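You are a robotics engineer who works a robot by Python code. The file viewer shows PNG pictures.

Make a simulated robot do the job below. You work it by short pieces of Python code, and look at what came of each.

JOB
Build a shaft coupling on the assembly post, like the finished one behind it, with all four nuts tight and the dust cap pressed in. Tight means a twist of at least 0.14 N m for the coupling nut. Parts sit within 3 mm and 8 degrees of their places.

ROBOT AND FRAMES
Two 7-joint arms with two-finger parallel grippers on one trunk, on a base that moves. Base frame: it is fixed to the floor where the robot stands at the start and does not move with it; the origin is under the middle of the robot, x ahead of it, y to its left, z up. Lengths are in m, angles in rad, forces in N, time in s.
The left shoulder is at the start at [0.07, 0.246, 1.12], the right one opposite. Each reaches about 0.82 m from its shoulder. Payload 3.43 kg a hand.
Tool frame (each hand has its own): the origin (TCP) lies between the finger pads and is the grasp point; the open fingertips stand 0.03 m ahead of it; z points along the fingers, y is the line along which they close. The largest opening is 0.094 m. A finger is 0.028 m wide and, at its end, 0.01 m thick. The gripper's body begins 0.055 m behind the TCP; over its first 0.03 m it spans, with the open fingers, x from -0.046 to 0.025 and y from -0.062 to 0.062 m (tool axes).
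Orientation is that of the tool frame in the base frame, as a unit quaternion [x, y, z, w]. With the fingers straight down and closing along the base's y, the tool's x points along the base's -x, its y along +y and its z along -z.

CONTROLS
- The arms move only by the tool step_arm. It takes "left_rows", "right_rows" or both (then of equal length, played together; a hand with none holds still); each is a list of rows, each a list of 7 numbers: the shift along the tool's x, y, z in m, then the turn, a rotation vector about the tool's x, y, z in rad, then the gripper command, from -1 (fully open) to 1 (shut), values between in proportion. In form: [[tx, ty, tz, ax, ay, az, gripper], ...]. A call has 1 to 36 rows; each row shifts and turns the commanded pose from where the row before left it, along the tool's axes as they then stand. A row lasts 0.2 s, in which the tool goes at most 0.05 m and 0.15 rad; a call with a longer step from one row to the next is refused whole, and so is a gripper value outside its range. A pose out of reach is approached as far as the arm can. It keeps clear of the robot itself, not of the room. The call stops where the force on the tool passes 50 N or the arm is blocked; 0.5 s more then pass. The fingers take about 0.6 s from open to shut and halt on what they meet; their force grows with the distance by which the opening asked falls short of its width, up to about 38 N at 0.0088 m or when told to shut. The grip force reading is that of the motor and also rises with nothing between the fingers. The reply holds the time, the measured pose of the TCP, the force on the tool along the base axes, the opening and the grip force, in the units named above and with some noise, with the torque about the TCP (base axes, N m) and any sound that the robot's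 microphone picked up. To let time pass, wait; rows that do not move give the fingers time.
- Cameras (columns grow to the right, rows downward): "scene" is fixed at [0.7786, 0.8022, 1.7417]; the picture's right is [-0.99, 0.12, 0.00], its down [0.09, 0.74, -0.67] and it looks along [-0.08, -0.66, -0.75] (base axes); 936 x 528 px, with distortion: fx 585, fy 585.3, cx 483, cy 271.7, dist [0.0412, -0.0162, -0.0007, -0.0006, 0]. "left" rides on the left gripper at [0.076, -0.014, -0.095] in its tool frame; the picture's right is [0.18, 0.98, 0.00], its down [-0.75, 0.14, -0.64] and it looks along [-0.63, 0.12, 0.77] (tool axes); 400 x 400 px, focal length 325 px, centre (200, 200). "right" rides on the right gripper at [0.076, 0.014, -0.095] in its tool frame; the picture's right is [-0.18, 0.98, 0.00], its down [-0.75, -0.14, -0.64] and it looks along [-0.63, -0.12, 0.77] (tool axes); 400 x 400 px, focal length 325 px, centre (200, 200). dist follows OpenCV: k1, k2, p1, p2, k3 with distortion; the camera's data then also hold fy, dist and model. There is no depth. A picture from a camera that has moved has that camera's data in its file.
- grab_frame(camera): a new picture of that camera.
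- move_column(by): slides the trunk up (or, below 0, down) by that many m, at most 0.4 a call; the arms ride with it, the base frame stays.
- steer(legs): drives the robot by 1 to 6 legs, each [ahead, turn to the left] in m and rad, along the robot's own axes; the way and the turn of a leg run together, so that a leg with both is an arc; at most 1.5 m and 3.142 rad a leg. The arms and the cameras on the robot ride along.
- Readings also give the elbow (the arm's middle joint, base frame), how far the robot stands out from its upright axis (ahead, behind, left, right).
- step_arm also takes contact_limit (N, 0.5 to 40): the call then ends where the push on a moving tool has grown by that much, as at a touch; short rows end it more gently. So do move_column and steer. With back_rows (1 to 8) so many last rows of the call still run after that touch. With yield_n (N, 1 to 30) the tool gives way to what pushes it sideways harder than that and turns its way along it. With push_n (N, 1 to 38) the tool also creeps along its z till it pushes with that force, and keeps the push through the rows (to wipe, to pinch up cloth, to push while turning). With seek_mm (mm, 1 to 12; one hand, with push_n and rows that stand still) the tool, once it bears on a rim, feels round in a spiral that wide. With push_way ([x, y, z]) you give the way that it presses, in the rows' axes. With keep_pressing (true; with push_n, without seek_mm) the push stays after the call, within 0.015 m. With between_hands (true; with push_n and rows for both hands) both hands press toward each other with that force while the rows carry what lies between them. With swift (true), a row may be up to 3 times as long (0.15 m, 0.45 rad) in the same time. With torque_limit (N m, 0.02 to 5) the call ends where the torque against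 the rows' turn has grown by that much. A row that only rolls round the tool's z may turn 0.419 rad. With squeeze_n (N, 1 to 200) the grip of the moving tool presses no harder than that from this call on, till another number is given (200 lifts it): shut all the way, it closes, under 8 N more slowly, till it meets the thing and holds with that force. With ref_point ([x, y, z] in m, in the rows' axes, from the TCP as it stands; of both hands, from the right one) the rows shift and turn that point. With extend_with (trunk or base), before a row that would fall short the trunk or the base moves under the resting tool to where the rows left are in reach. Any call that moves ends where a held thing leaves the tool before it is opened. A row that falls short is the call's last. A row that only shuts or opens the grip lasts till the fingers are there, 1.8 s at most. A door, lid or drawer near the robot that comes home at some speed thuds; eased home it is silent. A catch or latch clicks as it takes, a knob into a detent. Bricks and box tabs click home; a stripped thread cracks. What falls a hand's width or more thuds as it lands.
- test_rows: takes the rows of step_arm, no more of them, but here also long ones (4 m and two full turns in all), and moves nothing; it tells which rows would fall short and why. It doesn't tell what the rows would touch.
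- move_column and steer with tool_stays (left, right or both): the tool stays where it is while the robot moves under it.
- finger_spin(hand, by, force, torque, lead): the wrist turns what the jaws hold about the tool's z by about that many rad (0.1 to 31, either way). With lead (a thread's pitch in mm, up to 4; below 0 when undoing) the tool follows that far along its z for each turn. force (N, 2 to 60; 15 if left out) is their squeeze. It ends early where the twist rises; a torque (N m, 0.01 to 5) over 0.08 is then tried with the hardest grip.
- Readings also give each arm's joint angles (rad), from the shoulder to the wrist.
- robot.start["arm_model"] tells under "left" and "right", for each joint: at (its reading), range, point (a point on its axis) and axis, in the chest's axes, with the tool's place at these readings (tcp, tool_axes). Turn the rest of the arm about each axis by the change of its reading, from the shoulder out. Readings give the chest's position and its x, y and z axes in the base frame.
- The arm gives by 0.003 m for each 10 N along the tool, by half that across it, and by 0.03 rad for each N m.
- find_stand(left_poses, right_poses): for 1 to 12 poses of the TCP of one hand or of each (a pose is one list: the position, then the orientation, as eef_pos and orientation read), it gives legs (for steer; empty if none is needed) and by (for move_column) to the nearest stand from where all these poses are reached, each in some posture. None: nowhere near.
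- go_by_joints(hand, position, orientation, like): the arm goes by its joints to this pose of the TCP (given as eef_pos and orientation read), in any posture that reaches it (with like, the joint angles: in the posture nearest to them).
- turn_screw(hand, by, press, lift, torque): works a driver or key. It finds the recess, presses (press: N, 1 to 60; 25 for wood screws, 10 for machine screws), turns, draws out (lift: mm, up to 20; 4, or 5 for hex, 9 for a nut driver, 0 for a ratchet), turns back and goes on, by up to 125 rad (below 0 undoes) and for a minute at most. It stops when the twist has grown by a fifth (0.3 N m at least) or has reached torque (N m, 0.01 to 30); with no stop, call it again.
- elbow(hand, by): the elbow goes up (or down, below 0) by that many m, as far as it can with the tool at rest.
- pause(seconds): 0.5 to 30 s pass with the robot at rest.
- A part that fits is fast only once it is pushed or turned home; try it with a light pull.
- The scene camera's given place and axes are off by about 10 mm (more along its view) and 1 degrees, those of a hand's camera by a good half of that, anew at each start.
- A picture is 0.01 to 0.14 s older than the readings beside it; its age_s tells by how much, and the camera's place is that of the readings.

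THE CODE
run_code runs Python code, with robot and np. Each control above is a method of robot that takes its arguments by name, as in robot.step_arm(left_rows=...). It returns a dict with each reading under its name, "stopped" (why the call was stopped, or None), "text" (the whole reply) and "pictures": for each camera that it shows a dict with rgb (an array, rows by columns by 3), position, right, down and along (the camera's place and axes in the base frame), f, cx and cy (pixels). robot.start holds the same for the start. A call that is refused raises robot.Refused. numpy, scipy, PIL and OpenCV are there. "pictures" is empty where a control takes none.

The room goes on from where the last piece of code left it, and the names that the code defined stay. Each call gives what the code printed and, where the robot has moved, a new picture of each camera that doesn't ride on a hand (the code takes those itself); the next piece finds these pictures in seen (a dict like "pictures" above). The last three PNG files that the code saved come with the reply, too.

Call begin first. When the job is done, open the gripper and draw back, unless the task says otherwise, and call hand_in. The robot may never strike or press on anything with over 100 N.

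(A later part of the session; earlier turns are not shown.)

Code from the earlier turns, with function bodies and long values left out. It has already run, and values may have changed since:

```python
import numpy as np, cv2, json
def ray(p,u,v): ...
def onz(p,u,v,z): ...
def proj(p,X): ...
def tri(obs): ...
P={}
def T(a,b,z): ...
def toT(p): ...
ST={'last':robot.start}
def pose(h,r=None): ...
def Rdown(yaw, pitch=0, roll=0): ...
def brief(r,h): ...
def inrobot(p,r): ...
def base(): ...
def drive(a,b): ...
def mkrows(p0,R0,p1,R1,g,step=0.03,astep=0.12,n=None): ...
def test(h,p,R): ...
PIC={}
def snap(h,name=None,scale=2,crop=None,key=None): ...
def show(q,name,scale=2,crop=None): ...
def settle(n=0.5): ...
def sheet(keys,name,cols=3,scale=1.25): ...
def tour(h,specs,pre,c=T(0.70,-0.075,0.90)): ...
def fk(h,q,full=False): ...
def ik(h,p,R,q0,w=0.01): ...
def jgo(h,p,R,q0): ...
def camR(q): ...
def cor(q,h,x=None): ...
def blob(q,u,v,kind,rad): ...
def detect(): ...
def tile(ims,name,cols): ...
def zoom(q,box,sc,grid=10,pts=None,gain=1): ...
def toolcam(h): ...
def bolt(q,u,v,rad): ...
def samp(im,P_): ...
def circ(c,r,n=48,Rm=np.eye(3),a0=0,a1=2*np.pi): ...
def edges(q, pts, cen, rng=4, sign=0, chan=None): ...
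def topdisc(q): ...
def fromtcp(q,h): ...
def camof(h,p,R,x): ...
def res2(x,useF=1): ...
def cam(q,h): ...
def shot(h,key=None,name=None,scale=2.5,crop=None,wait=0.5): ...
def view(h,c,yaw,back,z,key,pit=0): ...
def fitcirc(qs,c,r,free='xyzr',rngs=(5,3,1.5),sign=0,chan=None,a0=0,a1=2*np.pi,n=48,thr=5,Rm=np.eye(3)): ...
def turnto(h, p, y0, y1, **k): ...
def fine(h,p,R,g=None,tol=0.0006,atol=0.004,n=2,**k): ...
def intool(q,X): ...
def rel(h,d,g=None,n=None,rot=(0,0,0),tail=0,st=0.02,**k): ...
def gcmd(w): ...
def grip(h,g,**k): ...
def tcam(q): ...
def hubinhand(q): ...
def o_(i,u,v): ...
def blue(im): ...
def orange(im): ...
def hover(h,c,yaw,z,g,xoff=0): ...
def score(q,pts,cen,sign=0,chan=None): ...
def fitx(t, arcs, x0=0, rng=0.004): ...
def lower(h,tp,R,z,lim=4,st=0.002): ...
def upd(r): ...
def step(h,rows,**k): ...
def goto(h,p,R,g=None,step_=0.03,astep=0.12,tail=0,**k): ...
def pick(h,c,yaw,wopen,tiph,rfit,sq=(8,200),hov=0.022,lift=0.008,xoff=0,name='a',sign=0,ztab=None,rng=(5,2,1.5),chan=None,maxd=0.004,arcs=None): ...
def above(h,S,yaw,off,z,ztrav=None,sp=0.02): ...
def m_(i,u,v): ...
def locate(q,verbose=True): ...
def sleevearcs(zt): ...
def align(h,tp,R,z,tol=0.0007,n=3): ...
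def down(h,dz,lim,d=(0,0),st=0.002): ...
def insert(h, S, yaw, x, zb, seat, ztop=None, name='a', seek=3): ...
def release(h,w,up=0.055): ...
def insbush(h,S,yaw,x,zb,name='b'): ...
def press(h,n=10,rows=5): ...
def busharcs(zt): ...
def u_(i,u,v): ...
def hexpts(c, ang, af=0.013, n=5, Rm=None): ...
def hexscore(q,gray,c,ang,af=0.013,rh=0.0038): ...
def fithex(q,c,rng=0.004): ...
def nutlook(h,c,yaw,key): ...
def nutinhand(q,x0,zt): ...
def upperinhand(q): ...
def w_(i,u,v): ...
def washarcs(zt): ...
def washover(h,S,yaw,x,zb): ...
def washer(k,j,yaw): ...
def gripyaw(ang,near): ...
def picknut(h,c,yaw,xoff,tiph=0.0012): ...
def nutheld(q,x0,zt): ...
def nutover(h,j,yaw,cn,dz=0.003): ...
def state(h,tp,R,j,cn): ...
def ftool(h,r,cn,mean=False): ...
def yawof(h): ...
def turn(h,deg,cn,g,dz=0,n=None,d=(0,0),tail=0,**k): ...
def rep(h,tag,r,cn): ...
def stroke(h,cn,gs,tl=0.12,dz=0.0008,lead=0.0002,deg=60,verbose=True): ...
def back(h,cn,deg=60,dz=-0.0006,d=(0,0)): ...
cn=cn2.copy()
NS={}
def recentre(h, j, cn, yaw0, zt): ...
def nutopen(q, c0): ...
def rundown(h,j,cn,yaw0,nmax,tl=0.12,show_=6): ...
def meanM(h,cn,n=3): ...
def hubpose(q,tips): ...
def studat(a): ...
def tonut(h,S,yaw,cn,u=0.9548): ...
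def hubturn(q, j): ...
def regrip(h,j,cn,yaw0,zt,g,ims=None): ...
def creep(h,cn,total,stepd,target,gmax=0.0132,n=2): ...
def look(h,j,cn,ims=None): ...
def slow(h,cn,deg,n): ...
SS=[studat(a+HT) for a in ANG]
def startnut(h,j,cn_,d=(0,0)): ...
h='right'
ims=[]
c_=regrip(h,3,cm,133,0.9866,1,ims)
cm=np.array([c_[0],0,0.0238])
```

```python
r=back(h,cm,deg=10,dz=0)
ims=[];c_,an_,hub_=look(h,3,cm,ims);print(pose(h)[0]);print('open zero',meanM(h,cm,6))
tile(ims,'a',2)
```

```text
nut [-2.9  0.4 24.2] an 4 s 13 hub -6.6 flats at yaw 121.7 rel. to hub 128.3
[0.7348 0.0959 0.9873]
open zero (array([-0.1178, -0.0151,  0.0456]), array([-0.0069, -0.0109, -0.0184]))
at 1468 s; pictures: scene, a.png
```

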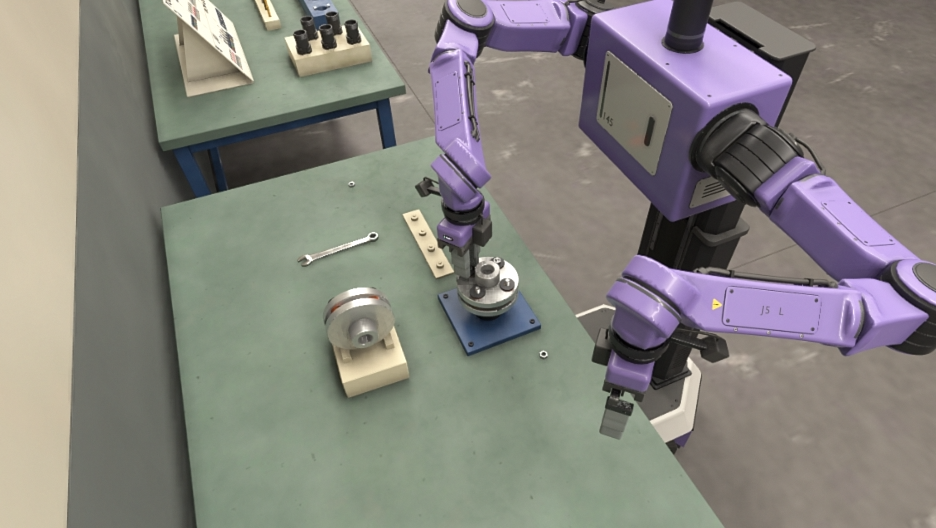

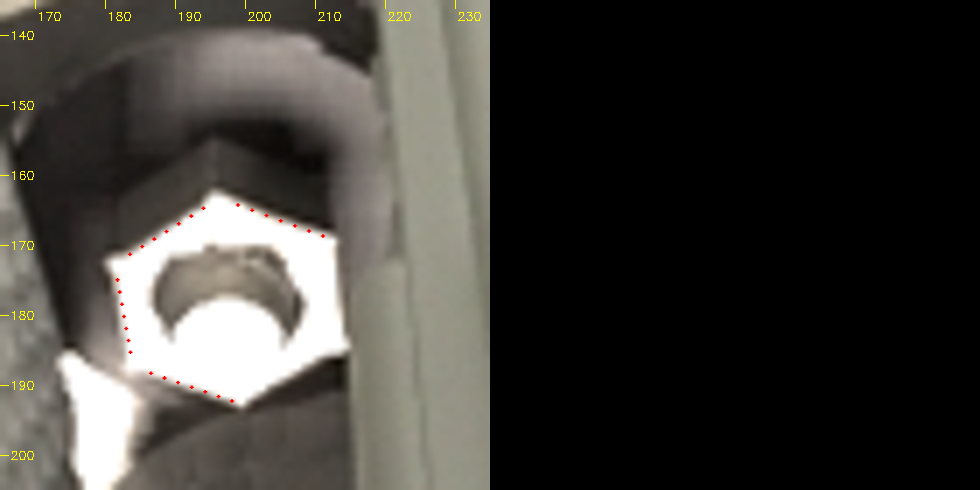

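```python
cm=np.array([-0.003,0,0.0238])
ims=[];c_=regrip(h,3,cm,122,0.9866,1,ims);cm=np.array([c_[0],0,0.0238]);print(pose(h)[0])
grip(h,1,squeeze_n=200)
for i in range(5):
    m,m1,g=slow(h,cm,3.5,3)
    if g>0.0131 or yawof(h)<106.5: break
r=back(h,cm,deg=10,dz=0)
c_,an_,hub_=look(h,3,cm,ims)
tile(ims,'a',2)
```

```text
regrip d [-0.2  0.2] dz 0.1 an 0 hub turn -6.9 yaw 121.8
[0.7348 0.0956 0.9871]
  yaw 118.6 [ 0.1  1.1 -0.4] [-0.064 -0.018 -0.106] first -0.22 0.0121
  yaw 115.3 [ 0.3  1.5 -0.1] [ 0.037  0.001 -0.149] first -0.32 0.0121
  yaw 111.7 [ 0.3  1.6 -0.2] [ 0.027  0.008 -0.155] first -0.31 0.0124
  yaw 107.9 [ 2.  -0.7  0.1] [ 0.068  0.016 -0.122] first -0.31 0.0125
  yaw 104.5 [-0.6 -2.6 -0.3] [ 0.007  0.024 -0.152] first -0.23 0.0123
nut [-2.8  0.4 24.1] an 2 s 12 hub -7.5 flats at yaw 112.0 rel. to hub 119.5
at 1486 s; pictures: scene, a.png
```

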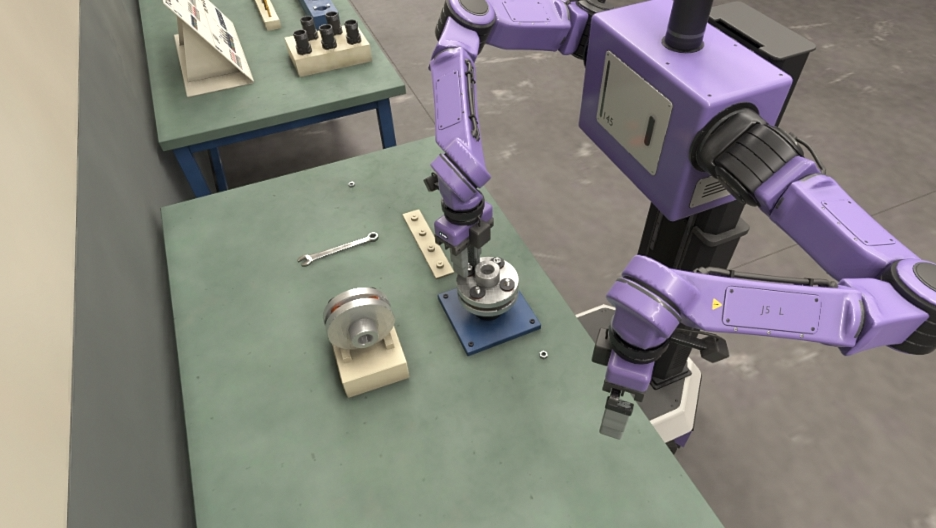

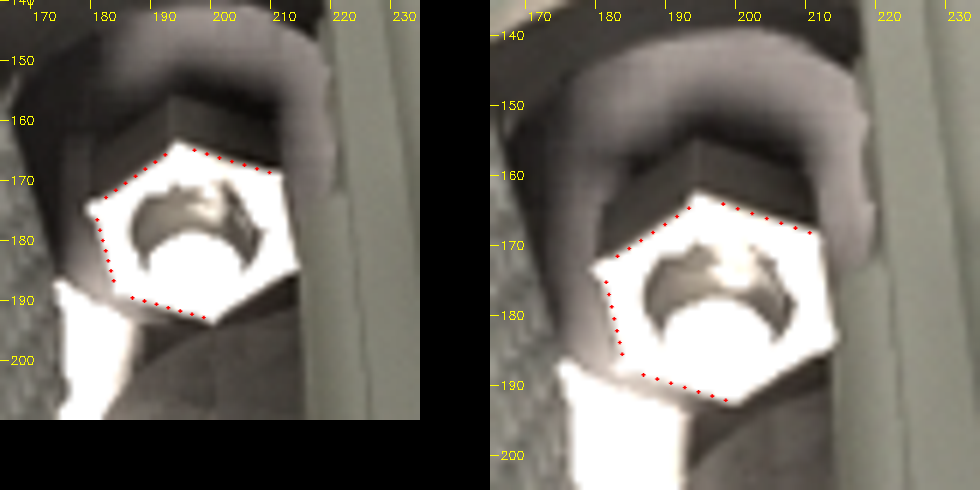

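```python
rel(h,[0,0,-0.045],st=0.008)
print(toT(pose(h)[0]),yawof(h),toT(P['nutB']),ST['last']['right_joints'] if 'right_joints' in ST['last'] else [k for k in ST['last']])
yb=gripyaw(16,110);print(yb)
goto(h,np.r_[P['nutB'][:2],1.03],Rdown(yb),g=gcmd(0.032),step_=0.03)
cc,ang,im=nutlook(h,P['nutB'],yb,'nB');tile([im,zoom(PIC['nB'],(0,0,400,400),1.5,0)],'a',2)
```

```text
[ 0.7293 -0.1274  1.0318] 113.97471791942091 [ 0.8354 -0.5762  0.857 ] ['stopped', 'text', 'time_s', 'left_eef_pos', 'left_orientation', 'left_force', 'left_wrist_torque', 'left_finger_gap', 'left_grip_force', 'left_joint angles', 'left_elbow', 'right_eef_pos', 'right_orientation', 'right_force', 'right_wrist_torque', 'right_finger_gap', 'right_grip_force', 'right_joint angles', 'right_elbow', "right joints allow a turn about the tool's z of", 'trunk travel left (down, up)', 'robot x, y, heading', 'stands out', 'chest position', 'chest axes', 'pictures']
106
nut [ 0.8361 -0.5763  0.857 ] flat normal 15.5 score 20.6
at 1494 s; pictures: scene, a.png
```

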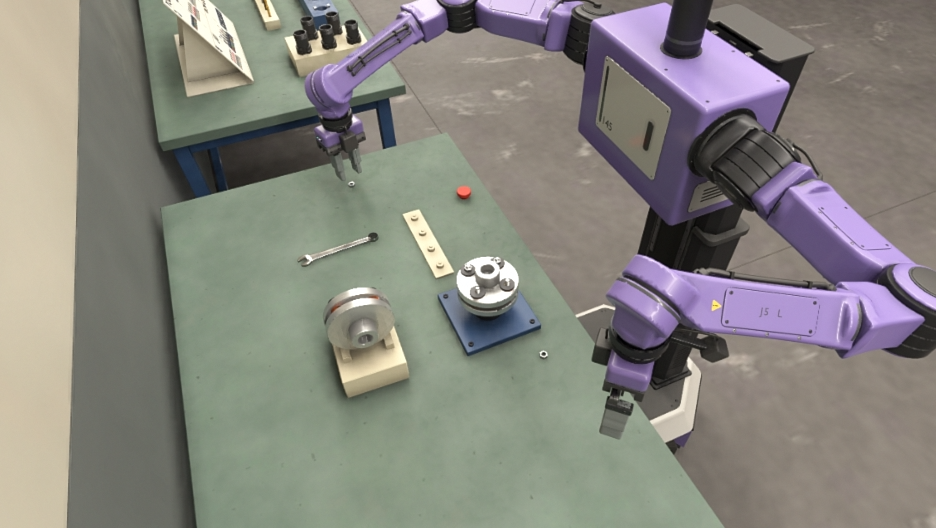

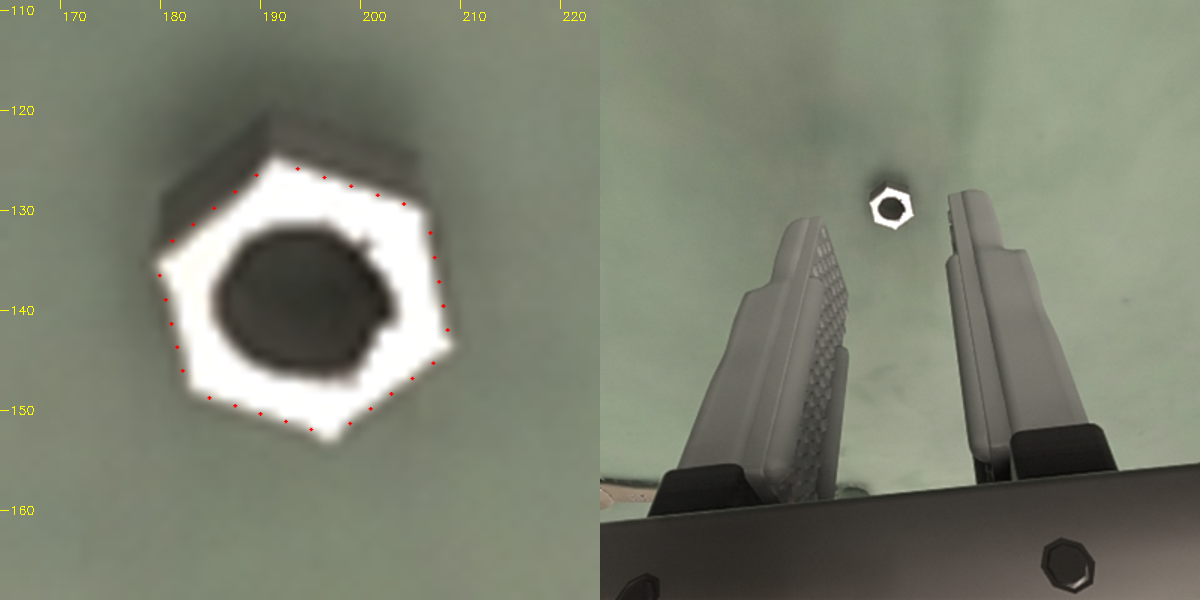

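```python
x0,x1,ims=picknut('right',cc,gripyaw(ang,106),xoff=-0.0075)
cnB,im=nutheld(PIC['held'],x0,0.0238);tile(ims+[im],'a',3);print(x0,x1,cnB)
```

```text
seen [ 0.8362 -0.576   0.857 ] 15.875509904083753 20.052358997245037
down: z 0.8802 stop True F [0.41, 0.04, 0.36] gap 0.0278
right t 1500.3 T [ 0.8384 -0.583   0.8812] z [ 0. -0. -1.] yaw 105.3 F [-1.0, 0.3, -0.3] M [0.0, 0.03, 0.0] gap 0.0278 gf 0.1 stop None
right t 1503.3 T [ 0.8385 -0.5828  0.8812] z [ 0. -0. -1.] yaw 105.3 F [0.1, -0.9, 0.0] M [-0.03, 0.02, 0.01] gap 0.012 gf 38.0 stop None
right t 1504.8 T [ 0.8386 -0.5834  0.8898] z [ 0. -0. -1.] yaw 105.3 F [-0.3, 0.5, 0.4] M [0.0, 0.03, 0.01] gap 0.012 gf 38.2 stop None
before closing [-0.0066  0.0017  0.0235] 29.93644507191368 21.296879571822863
nut x each [-6.5 -6.2] all -6.4
nut in hand [-6.7  0.1 23.8] 18.8
-0.006596943930049855 -0.006396943930049862 [-0.0067  0.0001  0.0238]
at 1505 s; pictures: scene, a.png
```

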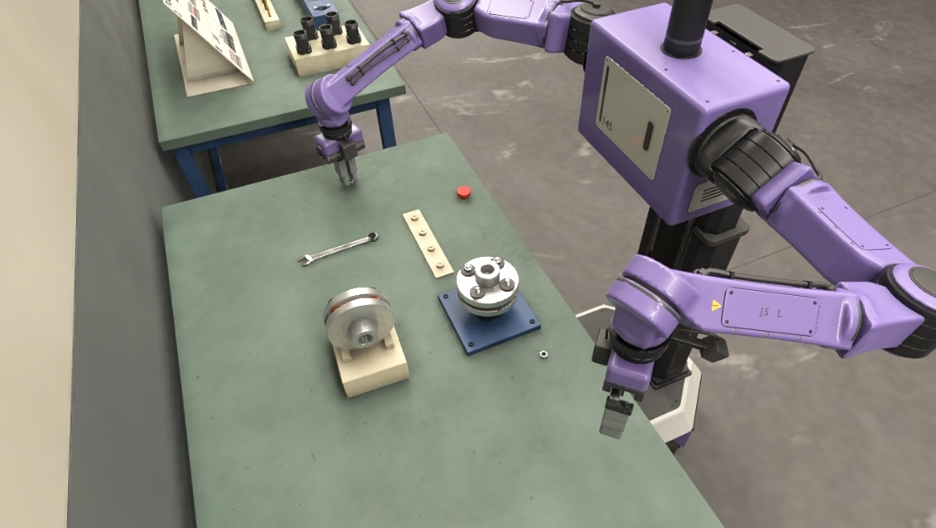

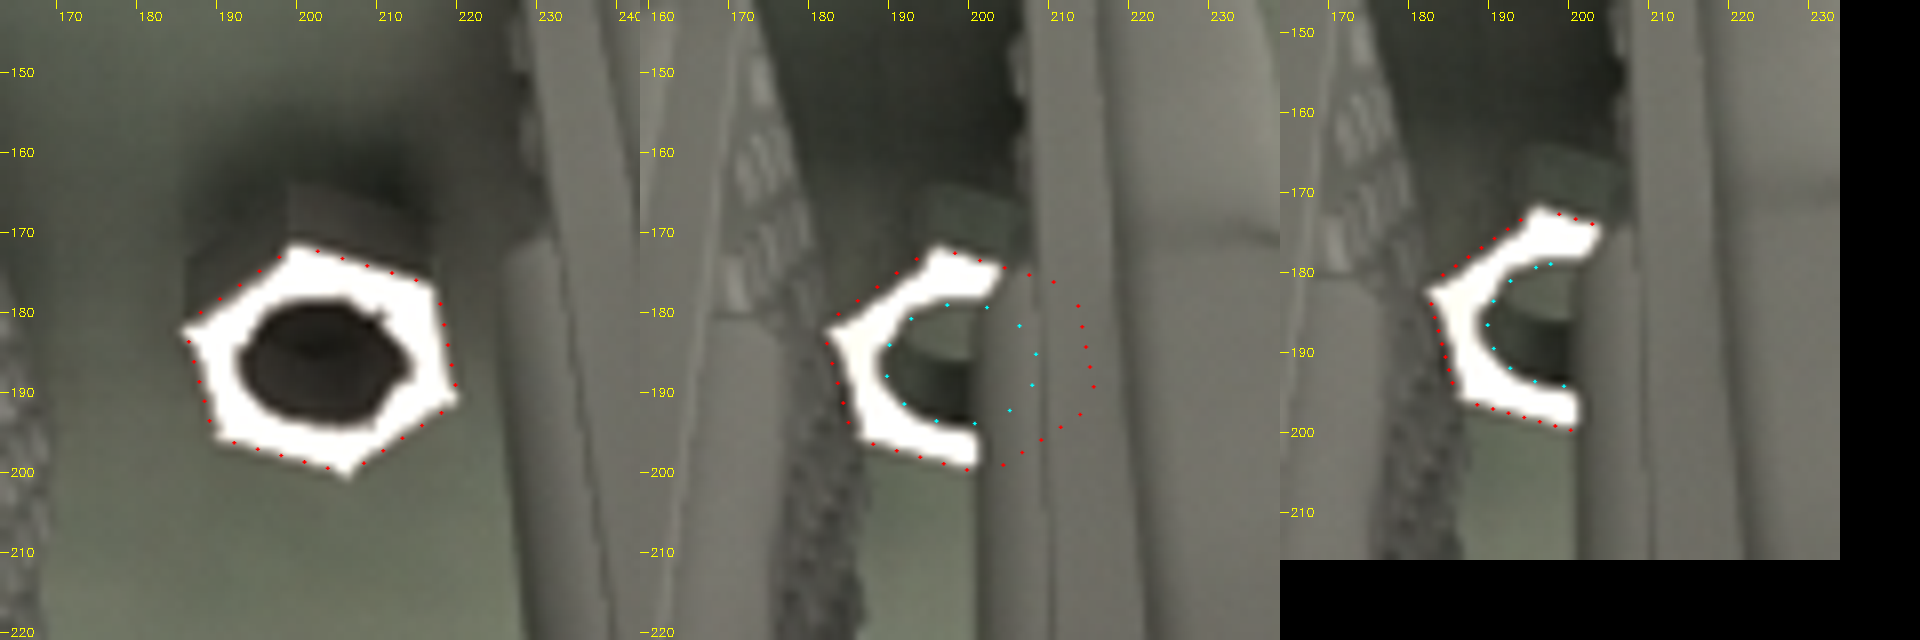

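```python
h='right'
p=pose(h)[0];goto(h,np.r_[p[:2],1.03],pose(h)[1],step_=0.02)
goto(h,T(0.73,-0.25,1.04),Rdown(150),step_=0.03)
goto(h,T(0.73,-0.10,1.04),Rdown(205),step_=0.03)
R=Rdown(247);goto(h,np.r_[SS[0][:2],1.035]-R[:,0]*cnB[0]-R[:,0]*0.0,R,step_=0.02)
print(ST['last']['right_joint angles'],ST['last']["right joints allow a turn about the tool's z of"])
q=locate(shot(h,'s0'),False)
tile([zoom(q,(130,30,290,190),6,10,[proj(q,circ(SS[0],0.003,12))],gain=1.2),zoom(q,(0,0,400,400),2.4,0)],'a',2)
```

```text
[1.667, -0.171, 1.642, 1.035, -0.831, -2.046, -2.421] [4.014, -0.873]
at 1514 s; pictures: scene, a.png
```

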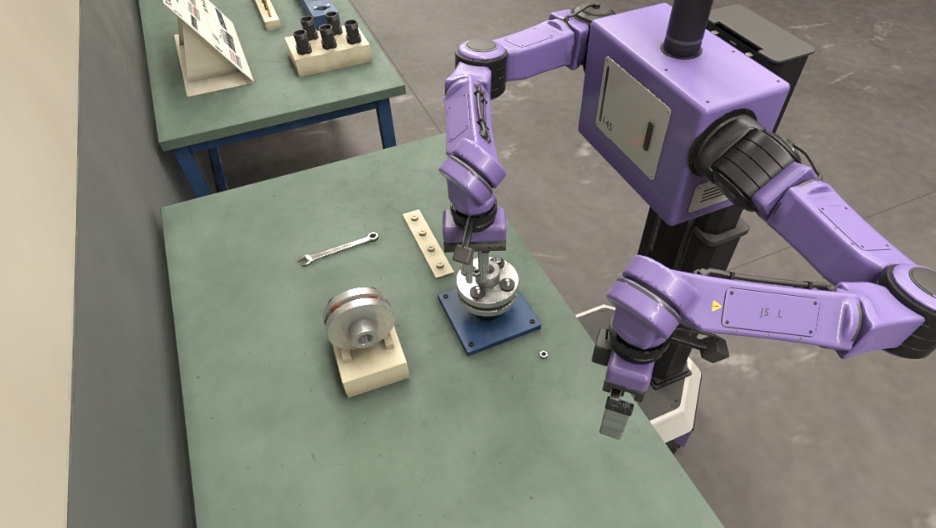

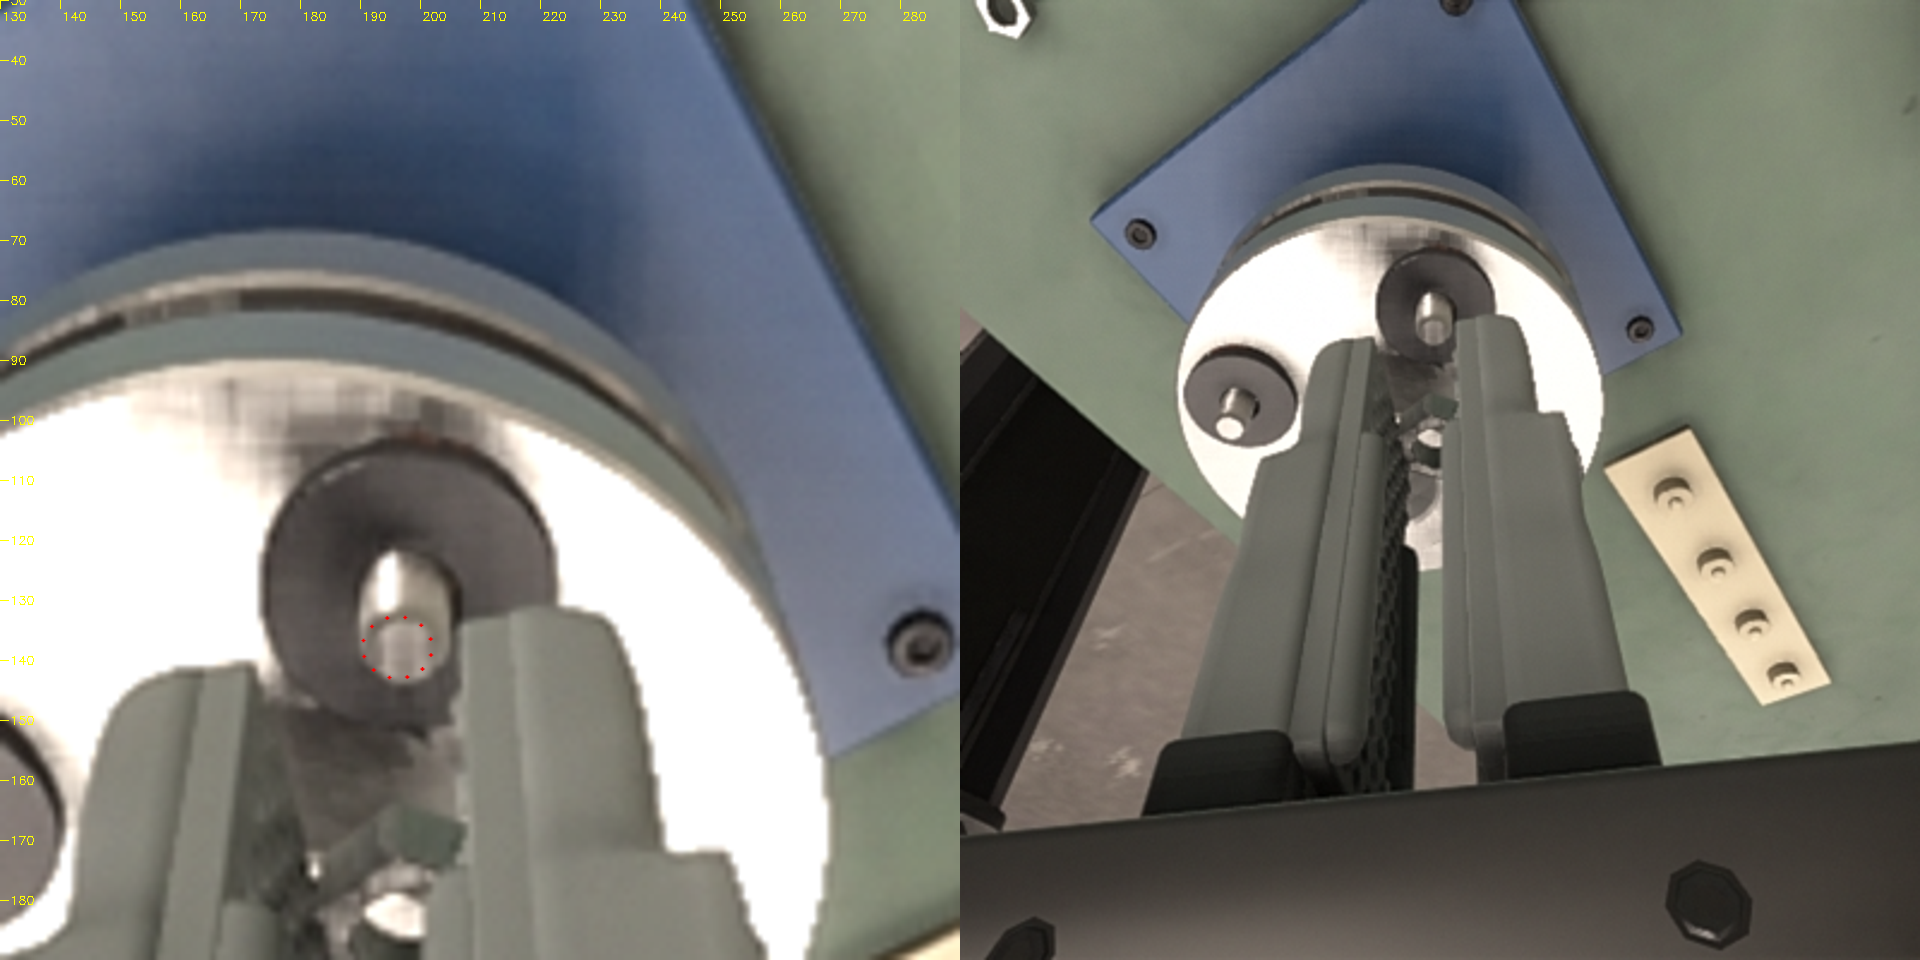

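```python
S0=onz(q,197.2,138.4,0.966);print(toT(S0),toT(SS[0]),toT(onz(q,112.5,178,0.966)),toT(SS[1]))
SS[0]=S0
tp,R,q=nutover(h,0,247,cnB,0.008)
ok=startnut(h,0,cnB,(0,0));print(ok)
```

```text
[ 0.7353 -0.0682  0.966 ] [ 0.735  -0.0677  0.966 ] [ 0.681  -0.0627  0.966 ] [ 0.6801 -0.0624  0.966 ]
align [-1.9 -0.2 -0.7] tilt [-0. -2.]
align [-0.4 -0.4 -0.2] tilt [-1. -3.]
align [ 0.3 -0.5 -0.2] tilt [ 0. -2.]
align [ 0.2 -0.5 -0.1] tilt [-0. -2.]
down: z 0.9959 stop True F [0.7, 0.2, 0.09] gap 0.012
nut underside below tip 0.5 stud-nut (tool) [-0.6  0.3] tilt [-0. -2.]
False
at 1523 s; pictures: scene, a.png
```

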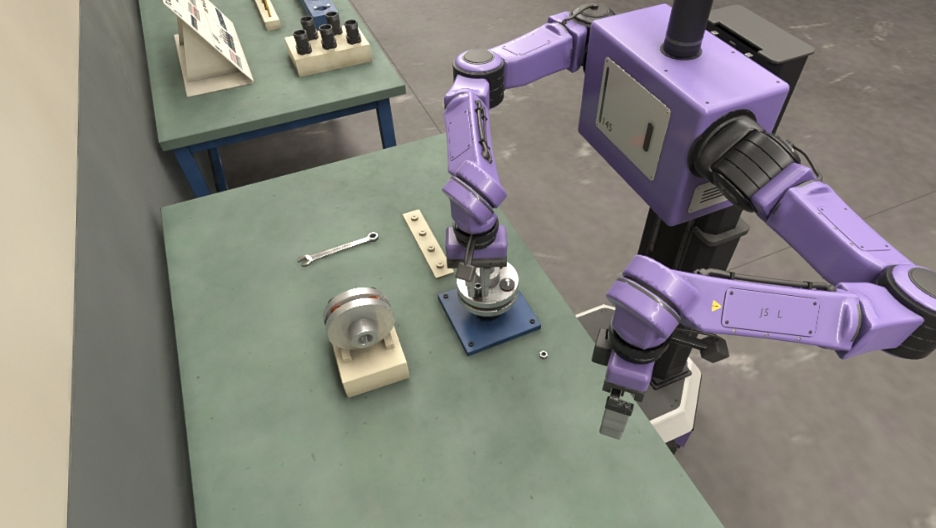

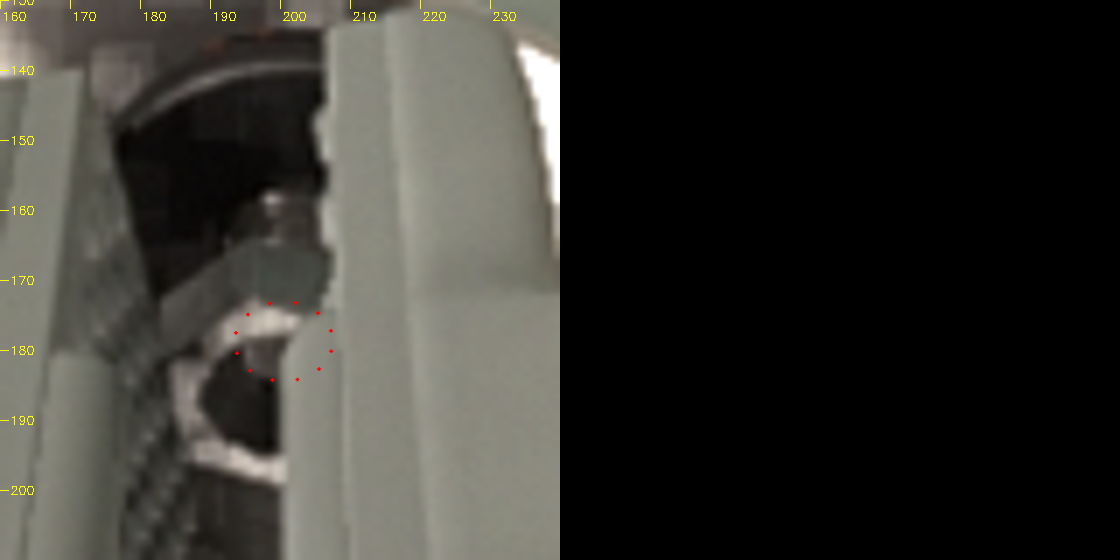

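```python
rel(h,[-0.0003,0.0007,-0.0025],n=2,tail=1)
q=state(h,tp,R,0,cnB)
ok=startnut(h,0,cnB,(0,0));print(ok)
```

```text
nut underside below tip -2.5 stud-nut (tool) [0.4 0.3] tilt [-0. -2.]
down: z 0.9978 stop True F [0.32, 0.63, -0.23] gap 0.012
nut underside below tip -0.4 stud-nut (tool) [ 0.1 -0. ] tilt [ 1. -0.]
False
at 1526 s; pictures: scene, a.png
```

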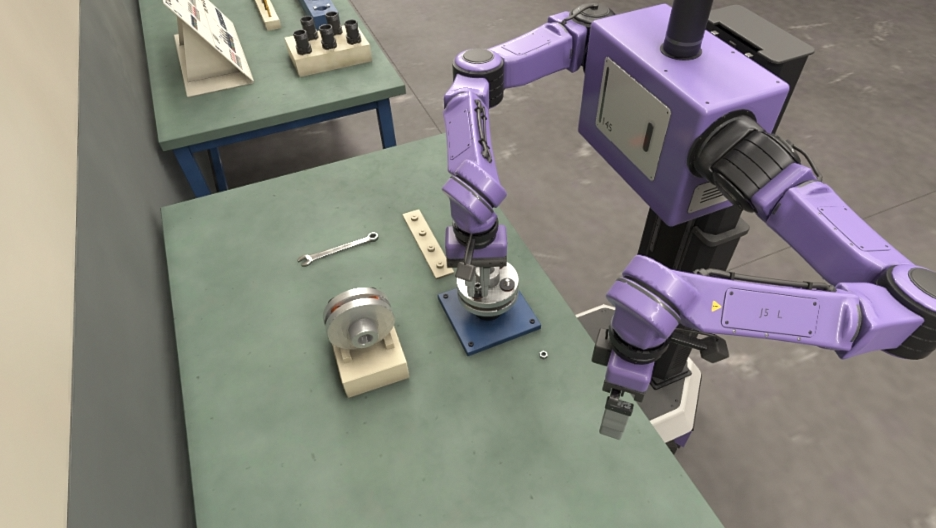

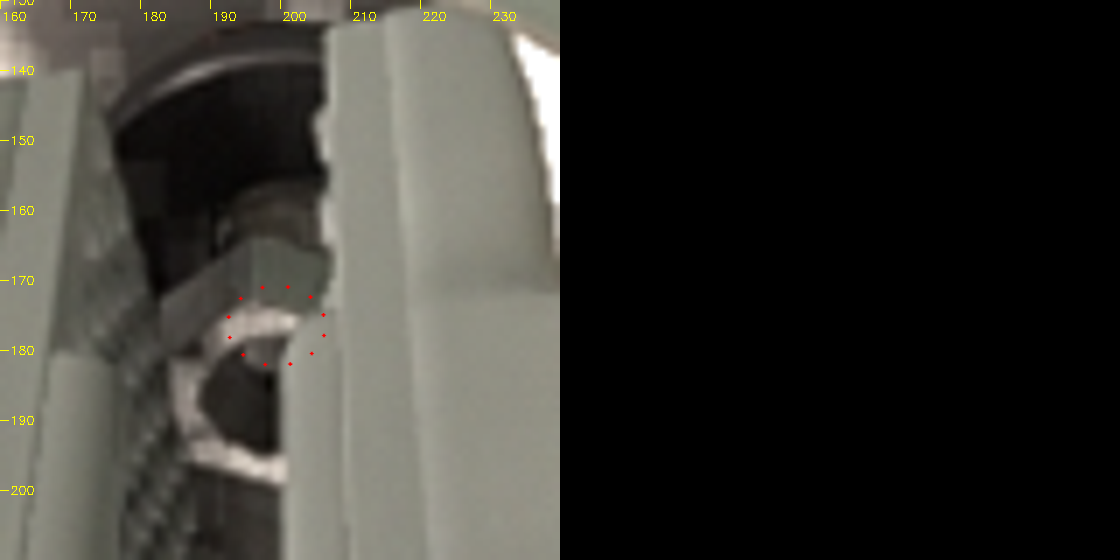

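```python
r=rel(h,[0,0,0],n=6,push_n=3);rep(h,'push',r,cnB)
q=state(h,tp,R,0,cnB)
tile([zoom(q,(160,130,240,210),9,10,[proj(q,circ(SS[0],0.003,12))],gain=1.8)],'a',1)
```

```text
push t 1527 z 0.9911 yaw -113.2 F [ 1.4  0.7 -0.5] M [ 0.02 -0.06 -0.05] gap 0.012 gf 37.9 
nut underside below tip 4.6 stud-nut (tool) [-0.5 -0.6] tilt [-2. -1.]
at 1527 s; pictures: scene, a.png
```

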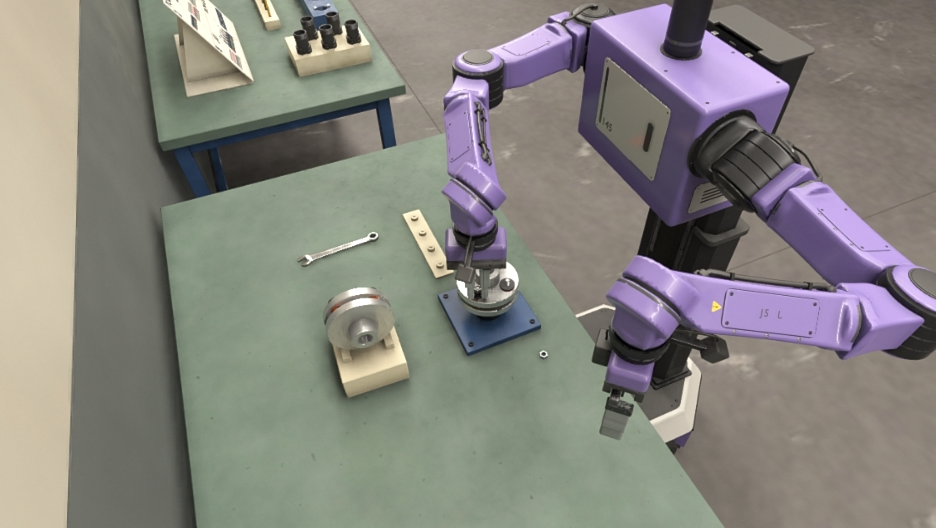

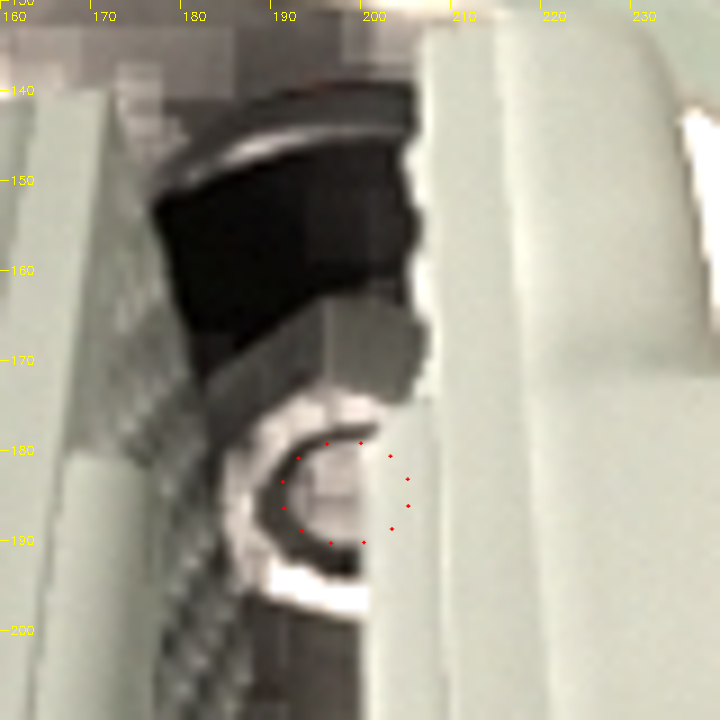

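```python
r=turn(h,58,cnB,1,n=10,push_n=4,torque_limit=0.15);rep(h,'stroke',r,cnB);q=state(h,tp,R,0,cnB)
assert not r['stopped']
NS[0]=1
r=back(h,cn,dz=0.0003);rep(h,'back',r,cn)
st=rundown(h,0,cn,248.8,4)
```

```text
stroke t 1530 z 0.9918 yaw -170.7 F [ 2.8  0.2 -2.9] M [ 0.03 -0.05  0.02] gap 0.012 gf 37.8 
nut underside below tip 4.9 stud-nut (tool) [ 0.1 -0.6] tilt [3. 5.]
back t 1533 z 0.9903 yaw -110.7 F [ 0.2 -0.3  0.8] M [-0.01 -0.03  0.02] gap 0.0211 gf 0.1 
2: d [0. 1.] dz -0.0 an 0 s 9 a 60 F [-1.2 -1.7 -2.1] Mz -0.04 gap 0.0124
3: d [ 0.2 -0.8] dz 0.4 an 0 s 9 a 60 F [ 0.3 -0.2 -0.6] Mz -0.03 gap 0.0127
4: d [-0.6  0. ] dz 1.1 an 0 s 10 a 60 F [-0.7 -0.2 -0. ] Mz -0.05 gap 0.0124
5: d [0. 0.] dz 1.1 an 0 s 10 a 60 F [ 3.4 -1.7 -1. ] Mz 0.01 gap 0.0122
at 1558 s; pictures: scene, a.png
```

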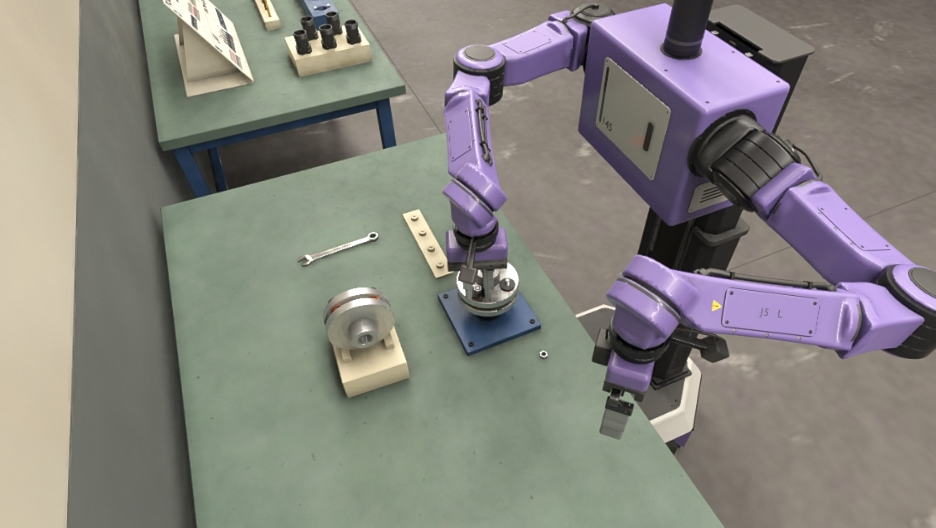

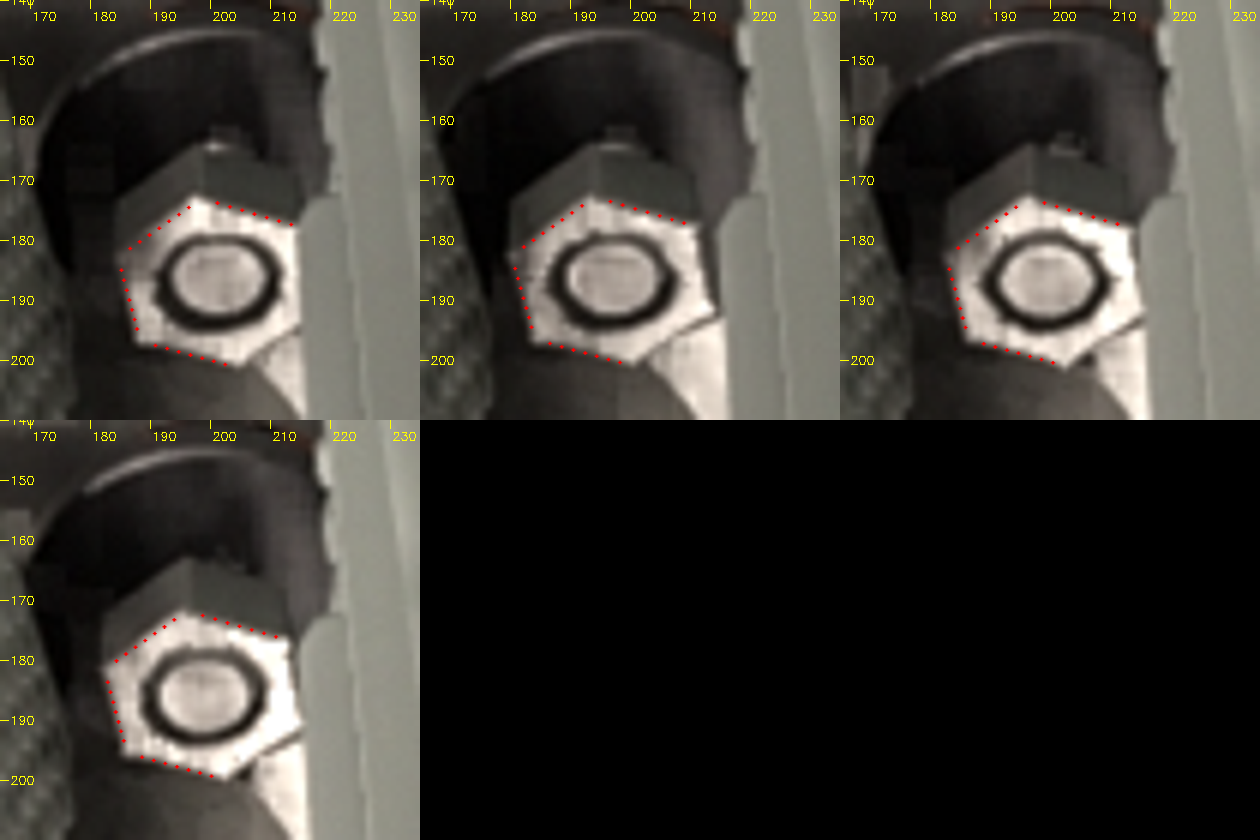

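```python
st=rundown(h,0,cn,248.8,10);print(st,NS)
```

```text
6: d [-0.6  0.4] dz 1.2 an 0 s 10 a 60 F [ 1.6 -1.6 -0.8] Mz -0.02 gap 0.0122
7: d [ 0.  -0.4] dz 1.2 an 0 s 10 a 60 F [-0.8 -0.7 -0. ] Mz -0.03 gap 0.0123
8: d [-0.6  0.6] dz 1.7 an 0 s 10 a 60 F [-0.7 -1.  -2.3] Mz -0.01 gap 0.0123
9: d [ 0.8 -0.2] dz 0.4 an -4 s 10 a 60 F [-0.9 -1.7 -0.8] Mz -0.03 gap 0.0127
10: d [ 0.2 -0.4] dz 0.8 an 0 s 10 a 60 F [ 2.  -2.3 -2.8] Mz 0.00 gap 0.0124
11: d [0.2 0.6] dz 0.8 an 0 s 9 a 60 F [-0.5 -2.1 -0. ] Mz -0.07 gap 0.0124
12: d [0.6 0.6] dz 1.7 an 0 s 10 a 60 F [ 0.  -2.7 -1.1] Mz 0.00 gap 0.0129
13: d [-0.2 -1. ] dz 1.0 an -2 s 10 a 60 F [ 0.9 -1.4 -0.8] Mz -0.03 gap 0.0125
14: d [0.8 0.6] dz -0.6 an 0 s 10 a 60 F [-0.7 -2.6 -0.4] Mz 0.00 gap 0.0123
15: d [0.  0.2] dz -1.0 an 0 s 9 a 60 F [ 2.5 -1.6 -0.6] Mz -0.02 gap 0.0123
False {2: np.float64(26.04017725602669), 3: np.float64(23.92599688392001), 0: np.float64(15.018170165302642)}
at 1618 s; pictures: scene, a.png
```

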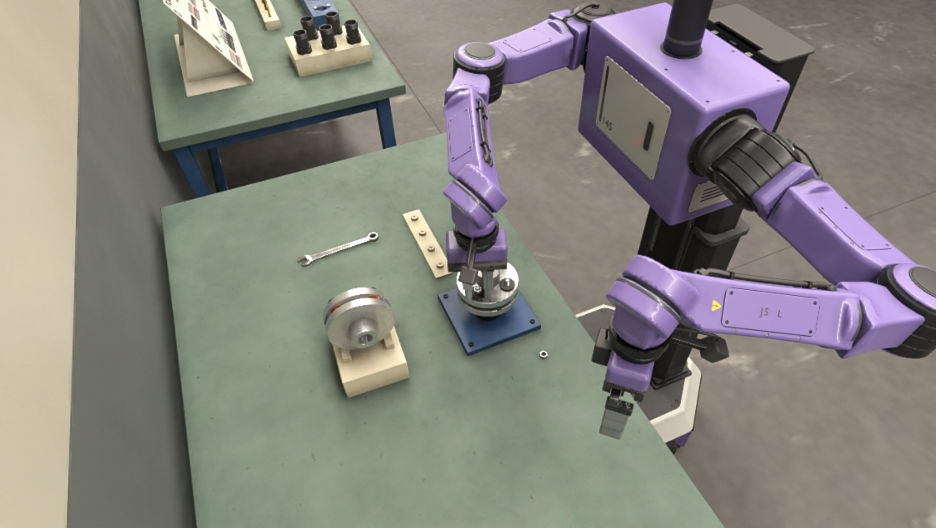

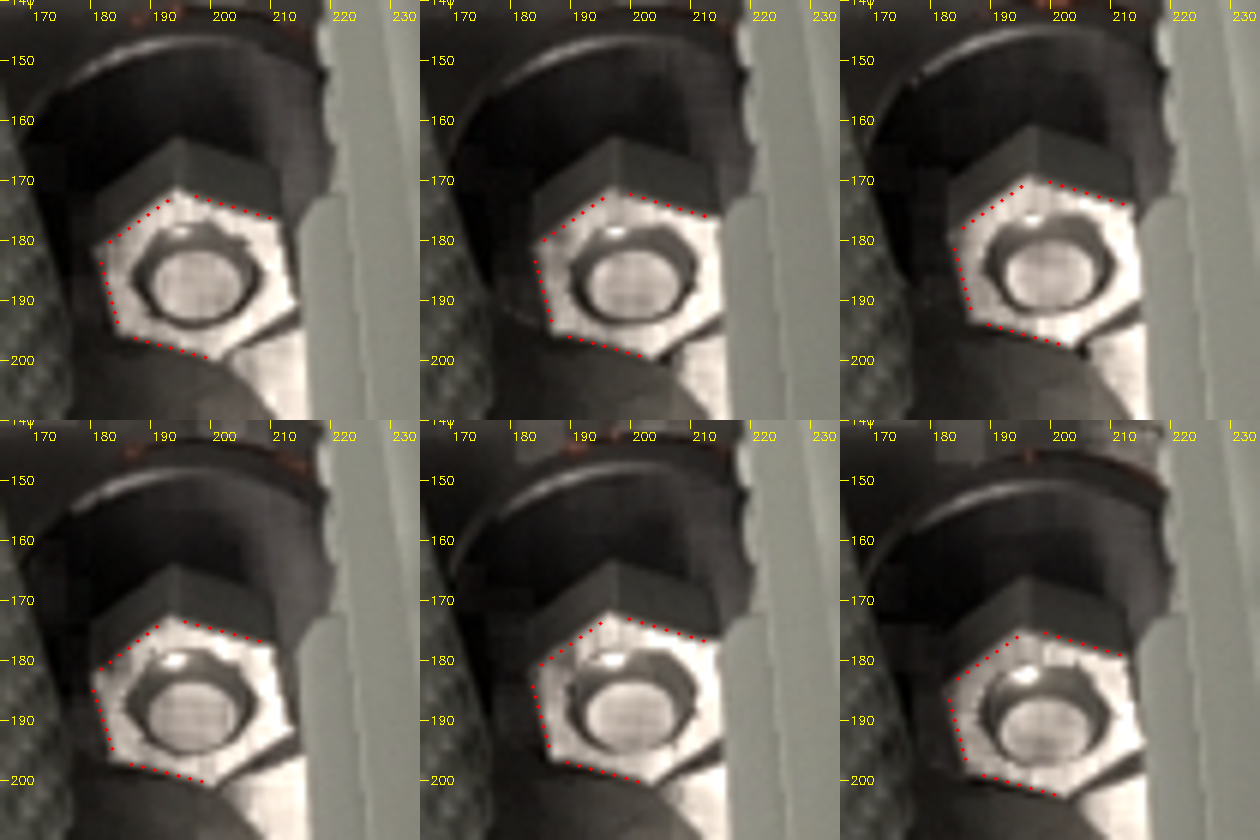

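```python
st=rundown(h,0,cn,248.8,11);print(st,NS,yawof(h)%360)
```

```text
16: d [0.4 0. ] dz 0.7 an -2 s 10 a 60 F [ 0.3 -0.3 -3. ] Mz -0.00 gap 0.0124
17: d [0.2 0.2] dz 1.5 an 0 s 10 a 60 F [ 1.  -1.7 -2.7] Mz -0.02 gap 0.0126
18: d [ 0.  -0.6] dz 0.1 an -2 s 10 a 60 F [-0.9 -2.2 -0.3] Mz -0.05 gap 0.0125
19: d [ 1.  -0.6] dz 0.5 an -2 s 9 a 60 F [-1.6 -3.1 -0. ] Mz -0.04 gap 0.0125
20: d [ 0.6 -0.4] dz -0.3 an -2 s 9 a 60 F [-0.9 -3.5 -0.1] Mz -0.04 gap 0.0123
21: d [ 2.4 -0.2] dz -1.3 an -2 s 8 a 60 F [-2.3  1.  -2.5] Mz -0.02 gap 0.0127
22: d [ 0.8 -0.8] dz -0.1 an 0 s 9 a 60 F [ 1.6  0.6 -4.1] Mz -0.03 gap 0.0124
23: d [-0.4  0. ] dz 0.6 an 0 s 9 a 60 F [ 0.1  1.7 -0.2] Mz 0.01 gap 0.0123
  >> stopped in row 7 (right hand): the torque grew by the amount asked; the commanded pose is now the measured one
24: d [-0.2  0.4] dz 1.0 an 0 s 10 a 45 F [-0.3  1.3 -0.4] Mz 0.03 gap 0.0122
True {2: np.float64(26.04017725602669), 3: np.float64(23.92599688392001), 0: np.float64(23.766456368705065)} 204.1191643374954
at 1673 s; pictures: scene, a.png
```

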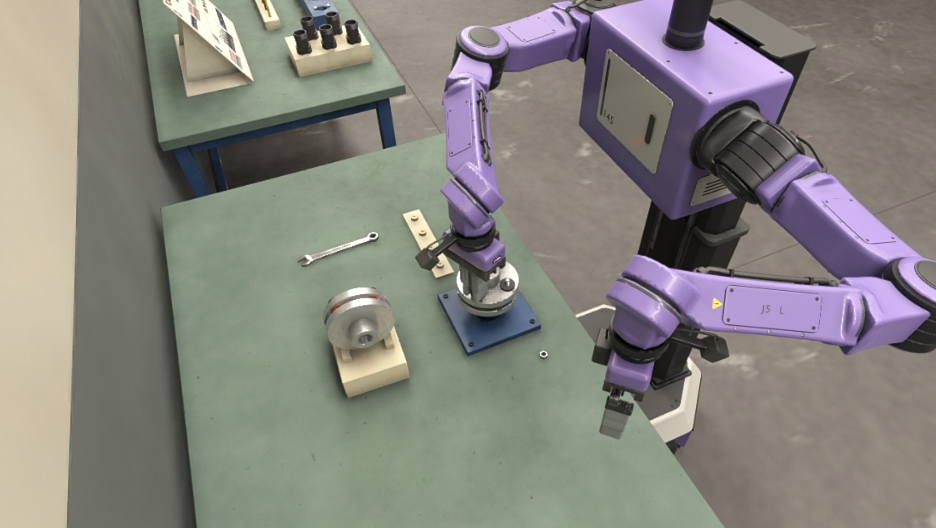

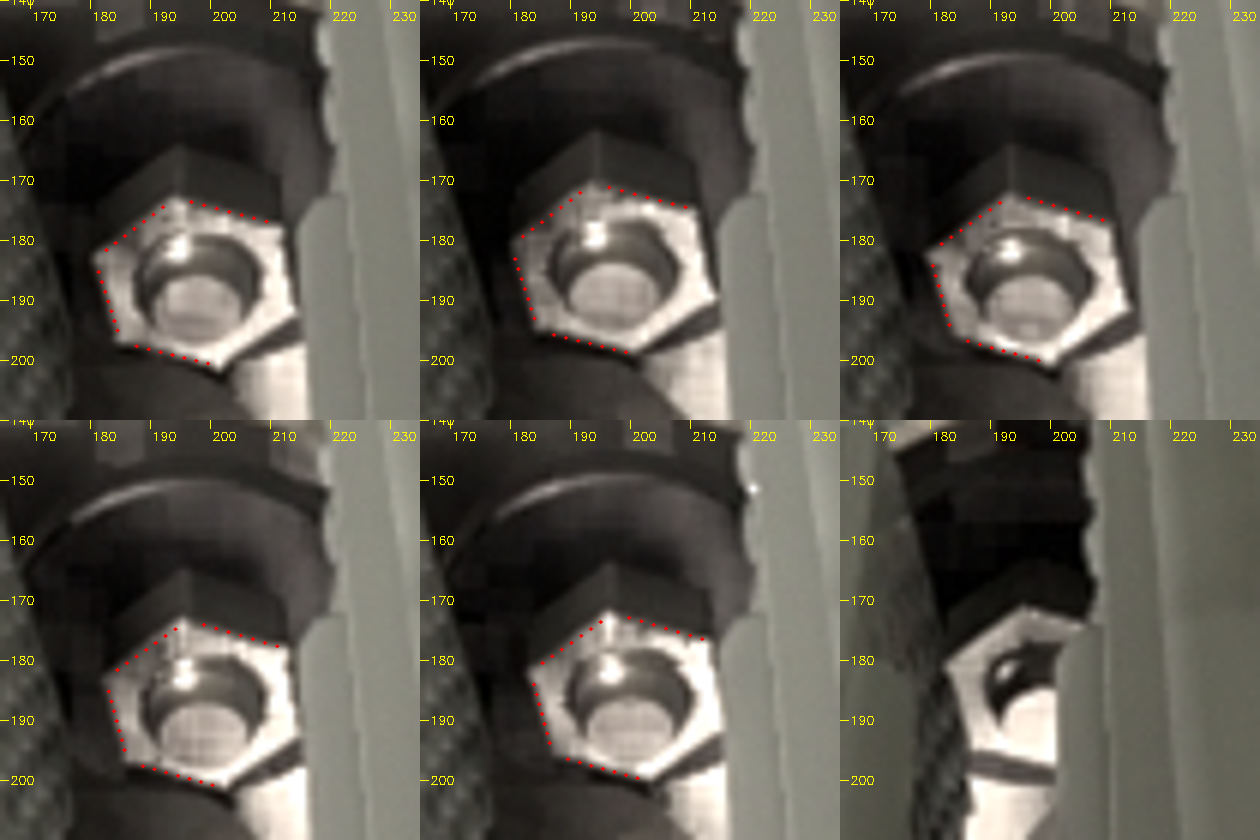

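```python
grip(h,1,squeeze_n=200)
print(creep(h,cn,16,8,0.2))
r=back(h,cn,deg=60,dz=-0.0003,d=(0,0))
cm=np.array([-0.0055,0,0.0238]);ims=[]
c_=regrip(h,0,cm,248,0.9872,1,ims);cm=np.array([c_[0],0,0.0238]);print(pose(h)[0])
grip(h,1,squeeze_n=200)
print(creep(h,cm,60,10,0.17))
tile(ims,'a',2)
```

```text
yaw -163.3 [-0.1  1.6 -0.3] [ 0.06  -0.008 -0.043] first -0.07 0.0119 37.8
  yaw -171.6 [-1.1  1.2 -0. ] [-0.02   0.043 -0.012] first -0.09 0.0119 38.6
(16, False)
regrip d [-0.8 -0.6] dz 1.1 an -2 hub turn -6.2 yaw -111.6
[0.7224 0.1564 0.9876]
  yaw -121.3 [-1.3  0.1 -0.2] [-0.018  0.042 -0.04 ] first -0.08 0.0122 37.8
  yaw -131.6 [-4.   0.   3.3] [-0.006  0.001 -0.065] first -0.16 0.0122 38.1
  yaw -141.4 [-2.6 -1.   0.1] [ 0.072  0.026 -0.061] first -0.16 0.0122 37.8
  yaw -151.3 [-1.3  0.6  0.1] [-0.008  0.031 -0.071] first -0.15 0.0122 38.5
  yaw -161.2 [-1.4 -1.8 -0.3] [ 0.011 -0.035 -0.096] first -0.19 0.0122 38.3
  yaw -171.6 [ 0.1 -0.5 -0. ] [ 0.009  0.031 -0.113] first -0.24 0.0123 37.5
(60, False)
at 1699 s; pictures: scene, a.png
```

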